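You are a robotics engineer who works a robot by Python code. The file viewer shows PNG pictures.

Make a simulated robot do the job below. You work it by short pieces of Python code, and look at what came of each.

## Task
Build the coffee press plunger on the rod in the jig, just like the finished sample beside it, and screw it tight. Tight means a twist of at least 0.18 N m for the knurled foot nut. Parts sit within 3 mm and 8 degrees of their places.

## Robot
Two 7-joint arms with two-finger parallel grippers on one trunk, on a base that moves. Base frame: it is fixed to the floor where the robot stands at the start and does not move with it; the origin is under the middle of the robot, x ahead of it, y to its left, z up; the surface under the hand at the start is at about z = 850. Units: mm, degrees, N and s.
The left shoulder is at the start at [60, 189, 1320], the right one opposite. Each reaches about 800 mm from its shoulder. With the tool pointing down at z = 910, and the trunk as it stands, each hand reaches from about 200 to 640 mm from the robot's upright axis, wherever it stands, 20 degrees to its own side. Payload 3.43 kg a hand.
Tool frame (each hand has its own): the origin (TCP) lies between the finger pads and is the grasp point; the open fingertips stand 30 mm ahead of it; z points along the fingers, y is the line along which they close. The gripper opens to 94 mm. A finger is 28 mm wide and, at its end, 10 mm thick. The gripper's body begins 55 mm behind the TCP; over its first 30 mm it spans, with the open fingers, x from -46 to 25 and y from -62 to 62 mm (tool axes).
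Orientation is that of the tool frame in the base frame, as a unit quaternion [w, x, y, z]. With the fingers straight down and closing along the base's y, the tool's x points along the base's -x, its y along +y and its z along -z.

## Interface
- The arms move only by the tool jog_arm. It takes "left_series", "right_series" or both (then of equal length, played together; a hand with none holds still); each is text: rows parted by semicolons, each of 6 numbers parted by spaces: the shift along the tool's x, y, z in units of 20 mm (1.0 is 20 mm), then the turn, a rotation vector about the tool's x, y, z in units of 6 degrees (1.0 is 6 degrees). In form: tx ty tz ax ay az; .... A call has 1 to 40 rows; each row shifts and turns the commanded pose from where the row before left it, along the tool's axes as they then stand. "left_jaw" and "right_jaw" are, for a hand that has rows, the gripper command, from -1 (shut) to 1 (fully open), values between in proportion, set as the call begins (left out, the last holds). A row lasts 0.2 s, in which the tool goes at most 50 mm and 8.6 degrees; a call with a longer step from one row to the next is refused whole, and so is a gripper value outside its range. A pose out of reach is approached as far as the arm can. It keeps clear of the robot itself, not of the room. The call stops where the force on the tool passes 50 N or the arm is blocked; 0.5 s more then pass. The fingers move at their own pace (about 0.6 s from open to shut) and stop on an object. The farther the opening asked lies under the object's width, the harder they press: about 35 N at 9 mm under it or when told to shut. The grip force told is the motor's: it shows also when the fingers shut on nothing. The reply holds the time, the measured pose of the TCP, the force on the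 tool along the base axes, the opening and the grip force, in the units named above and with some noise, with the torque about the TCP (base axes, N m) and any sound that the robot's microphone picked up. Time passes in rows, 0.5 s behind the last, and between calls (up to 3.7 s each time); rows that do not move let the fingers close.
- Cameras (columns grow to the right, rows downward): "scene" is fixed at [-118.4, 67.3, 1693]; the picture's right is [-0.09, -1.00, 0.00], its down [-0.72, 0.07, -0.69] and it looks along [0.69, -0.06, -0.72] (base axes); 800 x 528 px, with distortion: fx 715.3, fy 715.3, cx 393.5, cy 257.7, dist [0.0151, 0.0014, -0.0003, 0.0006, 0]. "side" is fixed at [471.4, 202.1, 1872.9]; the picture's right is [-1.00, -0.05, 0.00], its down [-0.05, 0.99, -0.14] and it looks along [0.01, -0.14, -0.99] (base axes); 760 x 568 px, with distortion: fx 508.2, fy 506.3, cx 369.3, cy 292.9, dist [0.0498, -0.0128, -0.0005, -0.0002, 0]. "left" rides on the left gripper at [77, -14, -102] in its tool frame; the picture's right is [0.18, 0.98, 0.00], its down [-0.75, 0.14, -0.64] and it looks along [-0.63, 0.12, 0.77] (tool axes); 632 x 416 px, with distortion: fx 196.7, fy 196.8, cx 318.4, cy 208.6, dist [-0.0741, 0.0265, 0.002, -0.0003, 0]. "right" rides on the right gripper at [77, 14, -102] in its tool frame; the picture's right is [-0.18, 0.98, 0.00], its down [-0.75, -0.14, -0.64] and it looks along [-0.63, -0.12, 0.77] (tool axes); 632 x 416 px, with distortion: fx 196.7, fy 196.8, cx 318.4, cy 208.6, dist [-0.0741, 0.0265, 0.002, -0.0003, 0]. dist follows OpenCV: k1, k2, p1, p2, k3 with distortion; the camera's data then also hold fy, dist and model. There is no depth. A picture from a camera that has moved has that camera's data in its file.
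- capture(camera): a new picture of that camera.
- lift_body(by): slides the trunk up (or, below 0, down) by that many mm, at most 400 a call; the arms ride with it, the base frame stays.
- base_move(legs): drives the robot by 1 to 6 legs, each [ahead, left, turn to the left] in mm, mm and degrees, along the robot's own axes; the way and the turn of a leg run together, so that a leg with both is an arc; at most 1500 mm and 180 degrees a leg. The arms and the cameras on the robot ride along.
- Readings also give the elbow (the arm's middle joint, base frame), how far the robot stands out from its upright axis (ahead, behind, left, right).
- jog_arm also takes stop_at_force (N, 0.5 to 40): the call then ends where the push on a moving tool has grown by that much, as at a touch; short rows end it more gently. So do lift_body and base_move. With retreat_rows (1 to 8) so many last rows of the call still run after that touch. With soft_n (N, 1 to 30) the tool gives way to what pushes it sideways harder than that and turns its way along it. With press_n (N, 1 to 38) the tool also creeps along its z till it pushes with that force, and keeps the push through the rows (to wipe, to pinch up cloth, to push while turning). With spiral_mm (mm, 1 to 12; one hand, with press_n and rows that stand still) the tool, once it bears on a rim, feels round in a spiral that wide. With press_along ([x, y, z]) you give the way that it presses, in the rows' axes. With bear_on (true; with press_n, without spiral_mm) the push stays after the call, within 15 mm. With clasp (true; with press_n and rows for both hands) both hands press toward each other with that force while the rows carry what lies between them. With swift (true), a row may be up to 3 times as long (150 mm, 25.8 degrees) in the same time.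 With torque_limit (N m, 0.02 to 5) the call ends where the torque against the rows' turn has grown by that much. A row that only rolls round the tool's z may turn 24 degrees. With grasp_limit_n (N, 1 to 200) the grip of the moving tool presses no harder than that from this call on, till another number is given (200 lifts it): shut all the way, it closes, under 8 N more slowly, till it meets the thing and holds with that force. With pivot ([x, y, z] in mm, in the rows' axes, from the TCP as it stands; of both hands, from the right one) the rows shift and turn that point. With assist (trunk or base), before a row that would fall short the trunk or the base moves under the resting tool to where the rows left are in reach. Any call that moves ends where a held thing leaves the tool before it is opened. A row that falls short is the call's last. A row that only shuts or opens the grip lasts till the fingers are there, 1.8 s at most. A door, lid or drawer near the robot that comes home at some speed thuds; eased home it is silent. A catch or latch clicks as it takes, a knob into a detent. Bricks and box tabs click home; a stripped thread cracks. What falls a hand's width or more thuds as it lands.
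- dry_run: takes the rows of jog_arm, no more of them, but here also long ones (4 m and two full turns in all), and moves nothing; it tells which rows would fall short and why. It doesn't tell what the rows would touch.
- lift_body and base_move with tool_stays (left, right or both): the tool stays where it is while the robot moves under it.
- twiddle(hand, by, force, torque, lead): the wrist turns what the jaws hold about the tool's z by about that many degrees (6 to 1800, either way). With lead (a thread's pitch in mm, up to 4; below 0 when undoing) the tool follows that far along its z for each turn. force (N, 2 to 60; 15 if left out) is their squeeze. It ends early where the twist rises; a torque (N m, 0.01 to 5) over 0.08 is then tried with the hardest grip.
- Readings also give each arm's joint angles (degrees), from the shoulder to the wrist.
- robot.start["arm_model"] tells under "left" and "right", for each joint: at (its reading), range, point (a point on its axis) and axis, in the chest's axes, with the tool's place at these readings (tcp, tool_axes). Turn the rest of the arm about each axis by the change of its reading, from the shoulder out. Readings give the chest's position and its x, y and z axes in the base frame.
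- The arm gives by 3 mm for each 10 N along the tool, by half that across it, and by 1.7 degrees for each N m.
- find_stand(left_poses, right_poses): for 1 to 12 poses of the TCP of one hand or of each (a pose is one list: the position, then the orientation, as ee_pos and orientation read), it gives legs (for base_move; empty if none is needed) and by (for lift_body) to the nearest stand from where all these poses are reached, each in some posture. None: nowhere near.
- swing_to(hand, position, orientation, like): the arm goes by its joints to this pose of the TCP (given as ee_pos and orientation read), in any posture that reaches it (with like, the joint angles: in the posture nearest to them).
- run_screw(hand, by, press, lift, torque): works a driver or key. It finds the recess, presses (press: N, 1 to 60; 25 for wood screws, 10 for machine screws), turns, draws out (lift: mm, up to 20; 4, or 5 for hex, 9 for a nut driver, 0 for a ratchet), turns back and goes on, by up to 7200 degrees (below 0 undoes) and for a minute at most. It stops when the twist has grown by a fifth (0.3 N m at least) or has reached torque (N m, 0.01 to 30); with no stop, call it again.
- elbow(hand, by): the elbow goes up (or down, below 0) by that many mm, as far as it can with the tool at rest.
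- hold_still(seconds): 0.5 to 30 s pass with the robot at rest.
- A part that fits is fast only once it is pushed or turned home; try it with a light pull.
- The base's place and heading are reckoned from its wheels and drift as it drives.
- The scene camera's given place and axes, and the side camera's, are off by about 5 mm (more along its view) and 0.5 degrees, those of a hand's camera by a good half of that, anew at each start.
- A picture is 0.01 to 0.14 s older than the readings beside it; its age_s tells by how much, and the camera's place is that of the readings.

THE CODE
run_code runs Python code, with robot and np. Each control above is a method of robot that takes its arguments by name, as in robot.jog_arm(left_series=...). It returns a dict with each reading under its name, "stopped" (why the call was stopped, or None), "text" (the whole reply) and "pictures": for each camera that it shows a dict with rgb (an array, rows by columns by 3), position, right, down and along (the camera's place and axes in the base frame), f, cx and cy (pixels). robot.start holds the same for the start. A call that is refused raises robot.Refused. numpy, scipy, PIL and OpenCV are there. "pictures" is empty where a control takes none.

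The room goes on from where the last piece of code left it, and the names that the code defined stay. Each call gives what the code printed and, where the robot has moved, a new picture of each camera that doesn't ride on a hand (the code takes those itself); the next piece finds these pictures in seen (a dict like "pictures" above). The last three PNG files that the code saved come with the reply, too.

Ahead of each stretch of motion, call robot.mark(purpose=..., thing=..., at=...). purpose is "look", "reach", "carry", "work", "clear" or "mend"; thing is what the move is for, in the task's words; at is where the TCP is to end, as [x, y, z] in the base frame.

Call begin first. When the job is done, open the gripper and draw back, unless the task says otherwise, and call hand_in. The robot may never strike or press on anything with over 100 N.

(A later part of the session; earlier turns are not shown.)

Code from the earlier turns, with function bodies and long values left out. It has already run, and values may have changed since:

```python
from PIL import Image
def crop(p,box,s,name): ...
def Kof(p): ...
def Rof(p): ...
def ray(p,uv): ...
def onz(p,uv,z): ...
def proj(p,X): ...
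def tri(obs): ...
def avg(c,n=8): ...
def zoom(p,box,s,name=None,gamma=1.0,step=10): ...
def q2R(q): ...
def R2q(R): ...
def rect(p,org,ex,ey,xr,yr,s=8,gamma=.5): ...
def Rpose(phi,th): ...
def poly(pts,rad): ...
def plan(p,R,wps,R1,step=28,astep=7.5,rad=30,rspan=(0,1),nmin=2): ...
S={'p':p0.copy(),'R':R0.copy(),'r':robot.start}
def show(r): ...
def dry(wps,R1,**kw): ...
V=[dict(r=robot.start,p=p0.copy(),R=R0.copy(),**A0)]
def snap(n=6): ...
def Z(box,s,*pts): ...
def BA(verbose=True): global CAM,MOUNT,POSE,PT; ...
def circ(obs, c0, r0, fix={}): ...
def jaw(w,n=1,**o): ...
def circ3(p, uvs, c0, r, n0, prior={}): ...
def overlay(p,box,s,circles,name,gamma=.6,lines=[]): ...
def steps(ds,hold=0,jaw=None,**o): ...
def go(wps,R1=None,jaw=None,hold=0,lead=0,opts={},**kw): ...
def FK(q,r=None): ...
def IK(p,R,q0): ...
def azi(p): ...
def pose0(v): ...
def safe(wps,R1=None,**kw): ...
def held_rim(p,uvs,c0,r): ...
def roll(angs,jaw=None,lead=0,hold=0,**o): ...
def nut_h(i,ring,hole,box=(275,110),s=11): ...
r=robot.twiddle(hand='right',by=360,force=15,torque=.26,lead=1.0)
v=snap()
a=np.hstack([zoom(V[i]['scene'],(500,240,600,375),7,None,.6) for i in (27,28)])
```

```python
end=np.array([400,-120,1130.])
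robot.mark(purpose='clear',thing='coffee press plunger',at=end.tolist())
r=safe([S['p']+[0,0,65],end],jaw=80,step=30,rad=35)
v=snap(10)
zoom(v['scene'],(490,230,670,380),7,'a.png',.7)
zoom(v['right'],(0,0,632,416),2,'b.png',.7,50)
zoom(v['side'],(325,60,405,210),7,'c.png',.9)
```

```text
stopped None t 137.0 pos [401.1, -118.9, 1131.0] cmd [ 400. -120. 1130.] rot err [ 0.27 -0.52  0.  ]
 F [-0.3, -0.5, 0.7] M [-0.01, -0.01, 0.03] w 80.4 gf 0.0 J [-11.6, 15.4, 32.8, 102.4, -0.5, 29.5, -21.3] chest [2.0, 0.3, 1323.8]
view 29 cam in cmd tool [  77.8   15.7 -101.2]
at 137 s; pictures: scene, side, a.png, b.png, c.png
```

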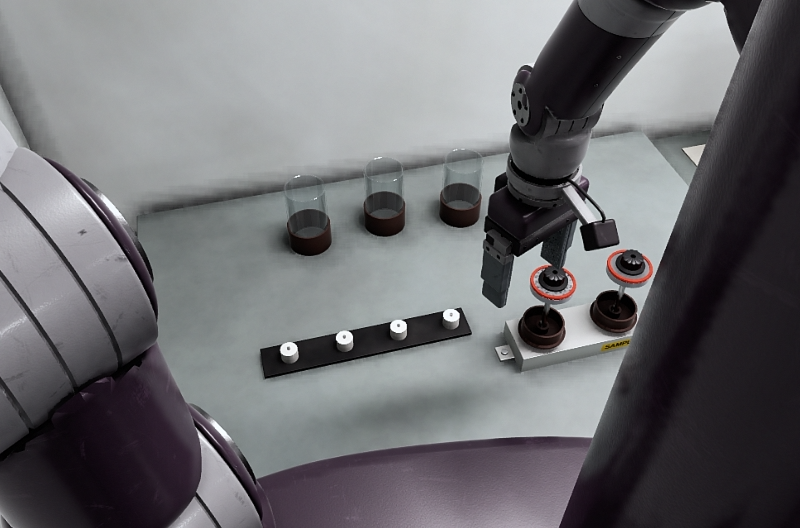

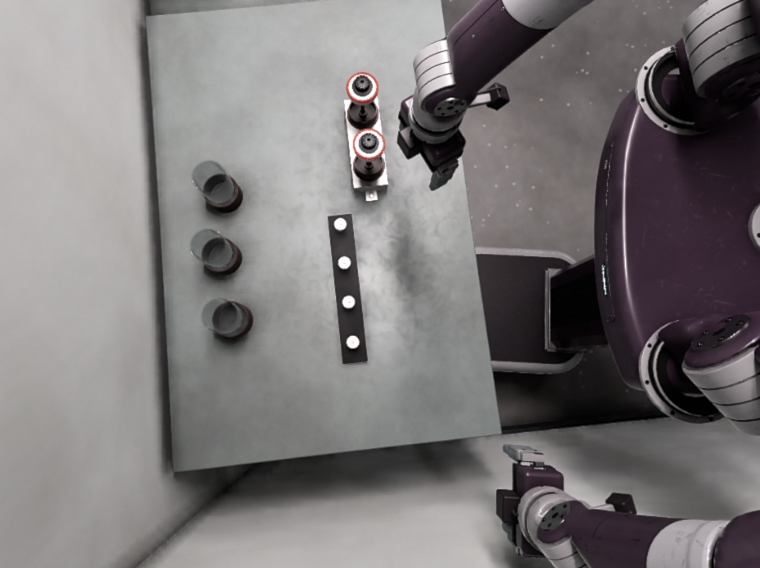

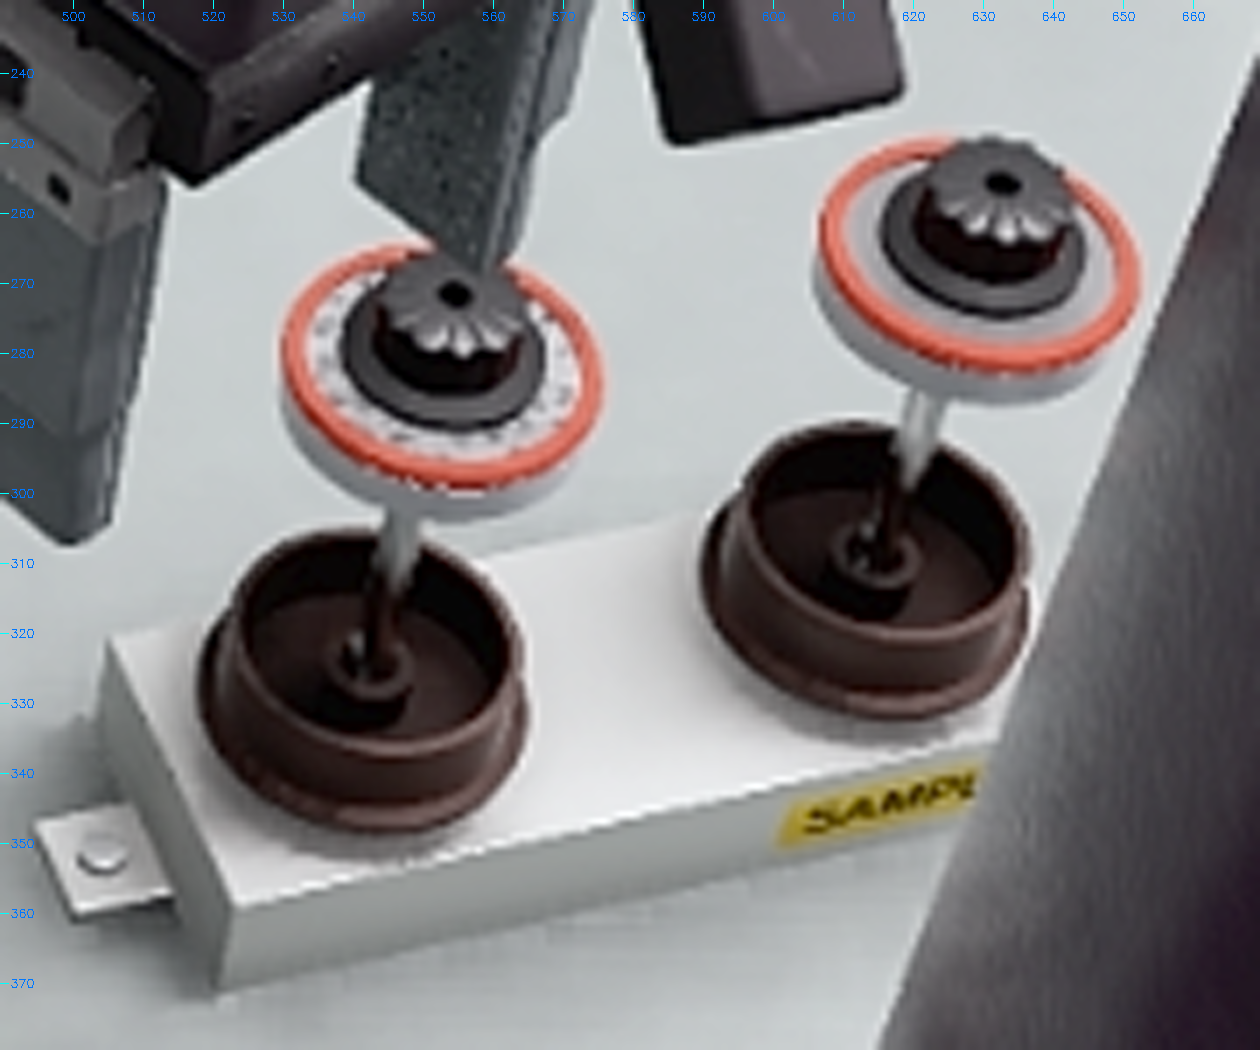

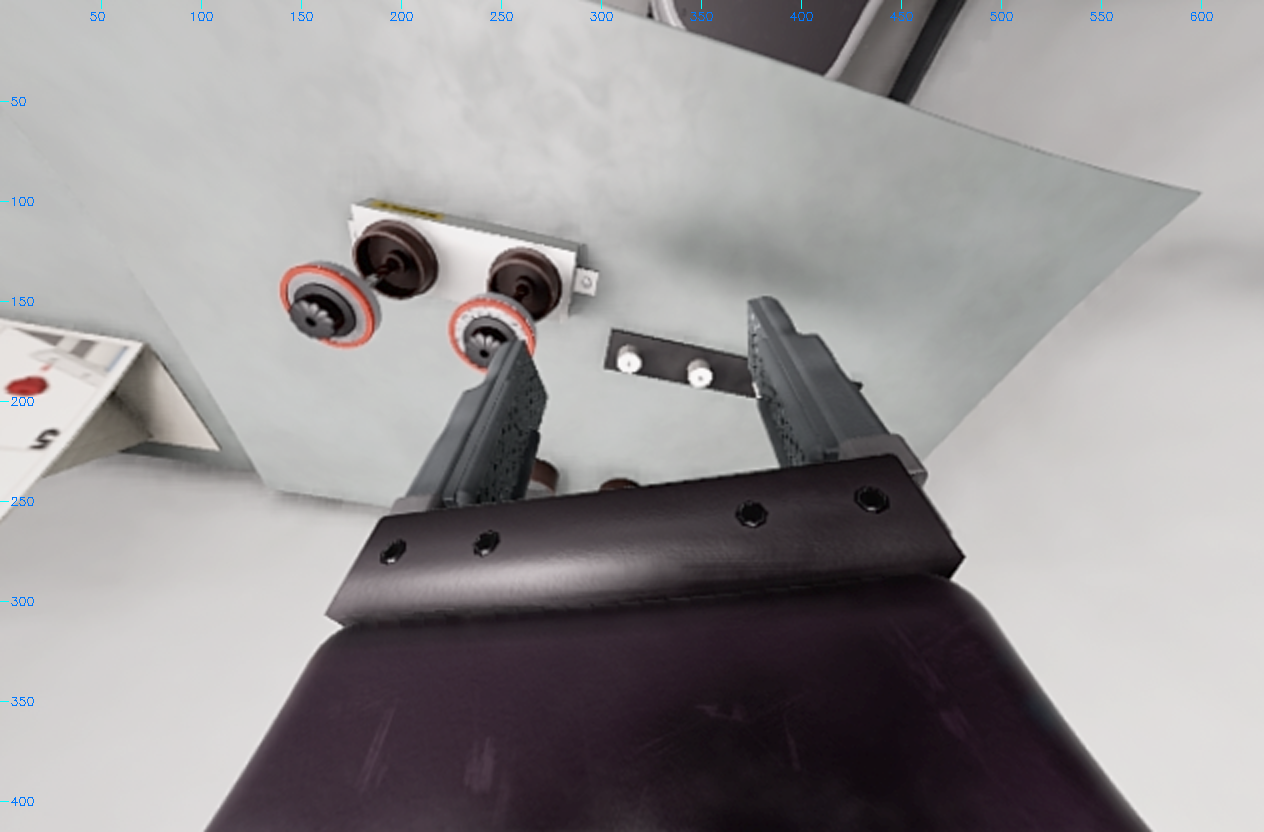

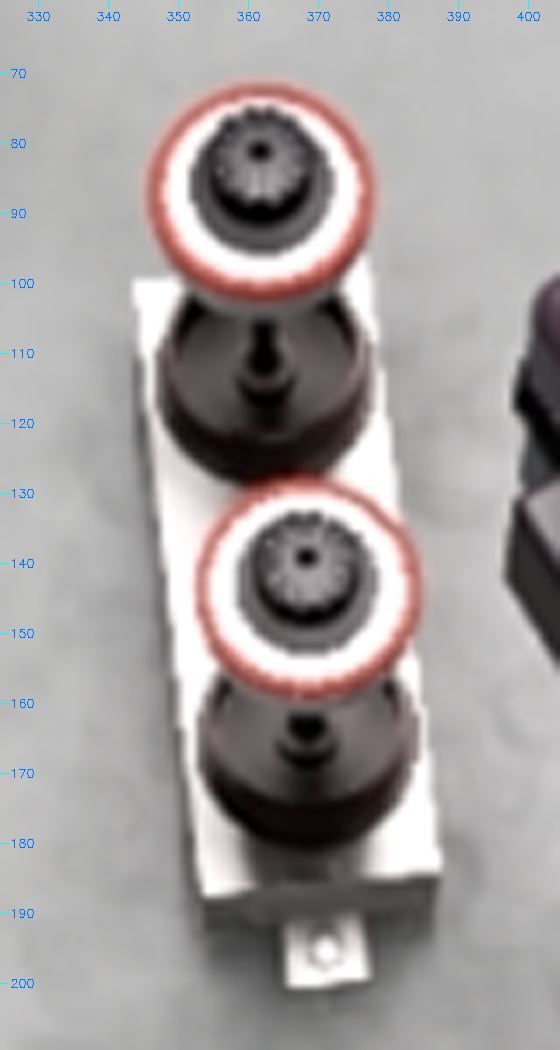

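```python
for nm,a,b in [('built',(455,294),(306,557)),('sample',(1002,183),(260,151))]:
    print(nm,tri([(CAM['scene',0],Z((490,230),7,a)),(CAM['side',0],Z((325,60),7,b))]))
```

```text
built (array([ 490.84847652, -192.95150008, 1008.12437131]), [0.3, 0.3])
sample (array([ 508.83389871, -301.38511982, 1008.81913826]), [0.3, 0.3])
at 137 s; pictures: none, as the robot has not moved
```

Request:
hand_in()

```text
Handed in.
```

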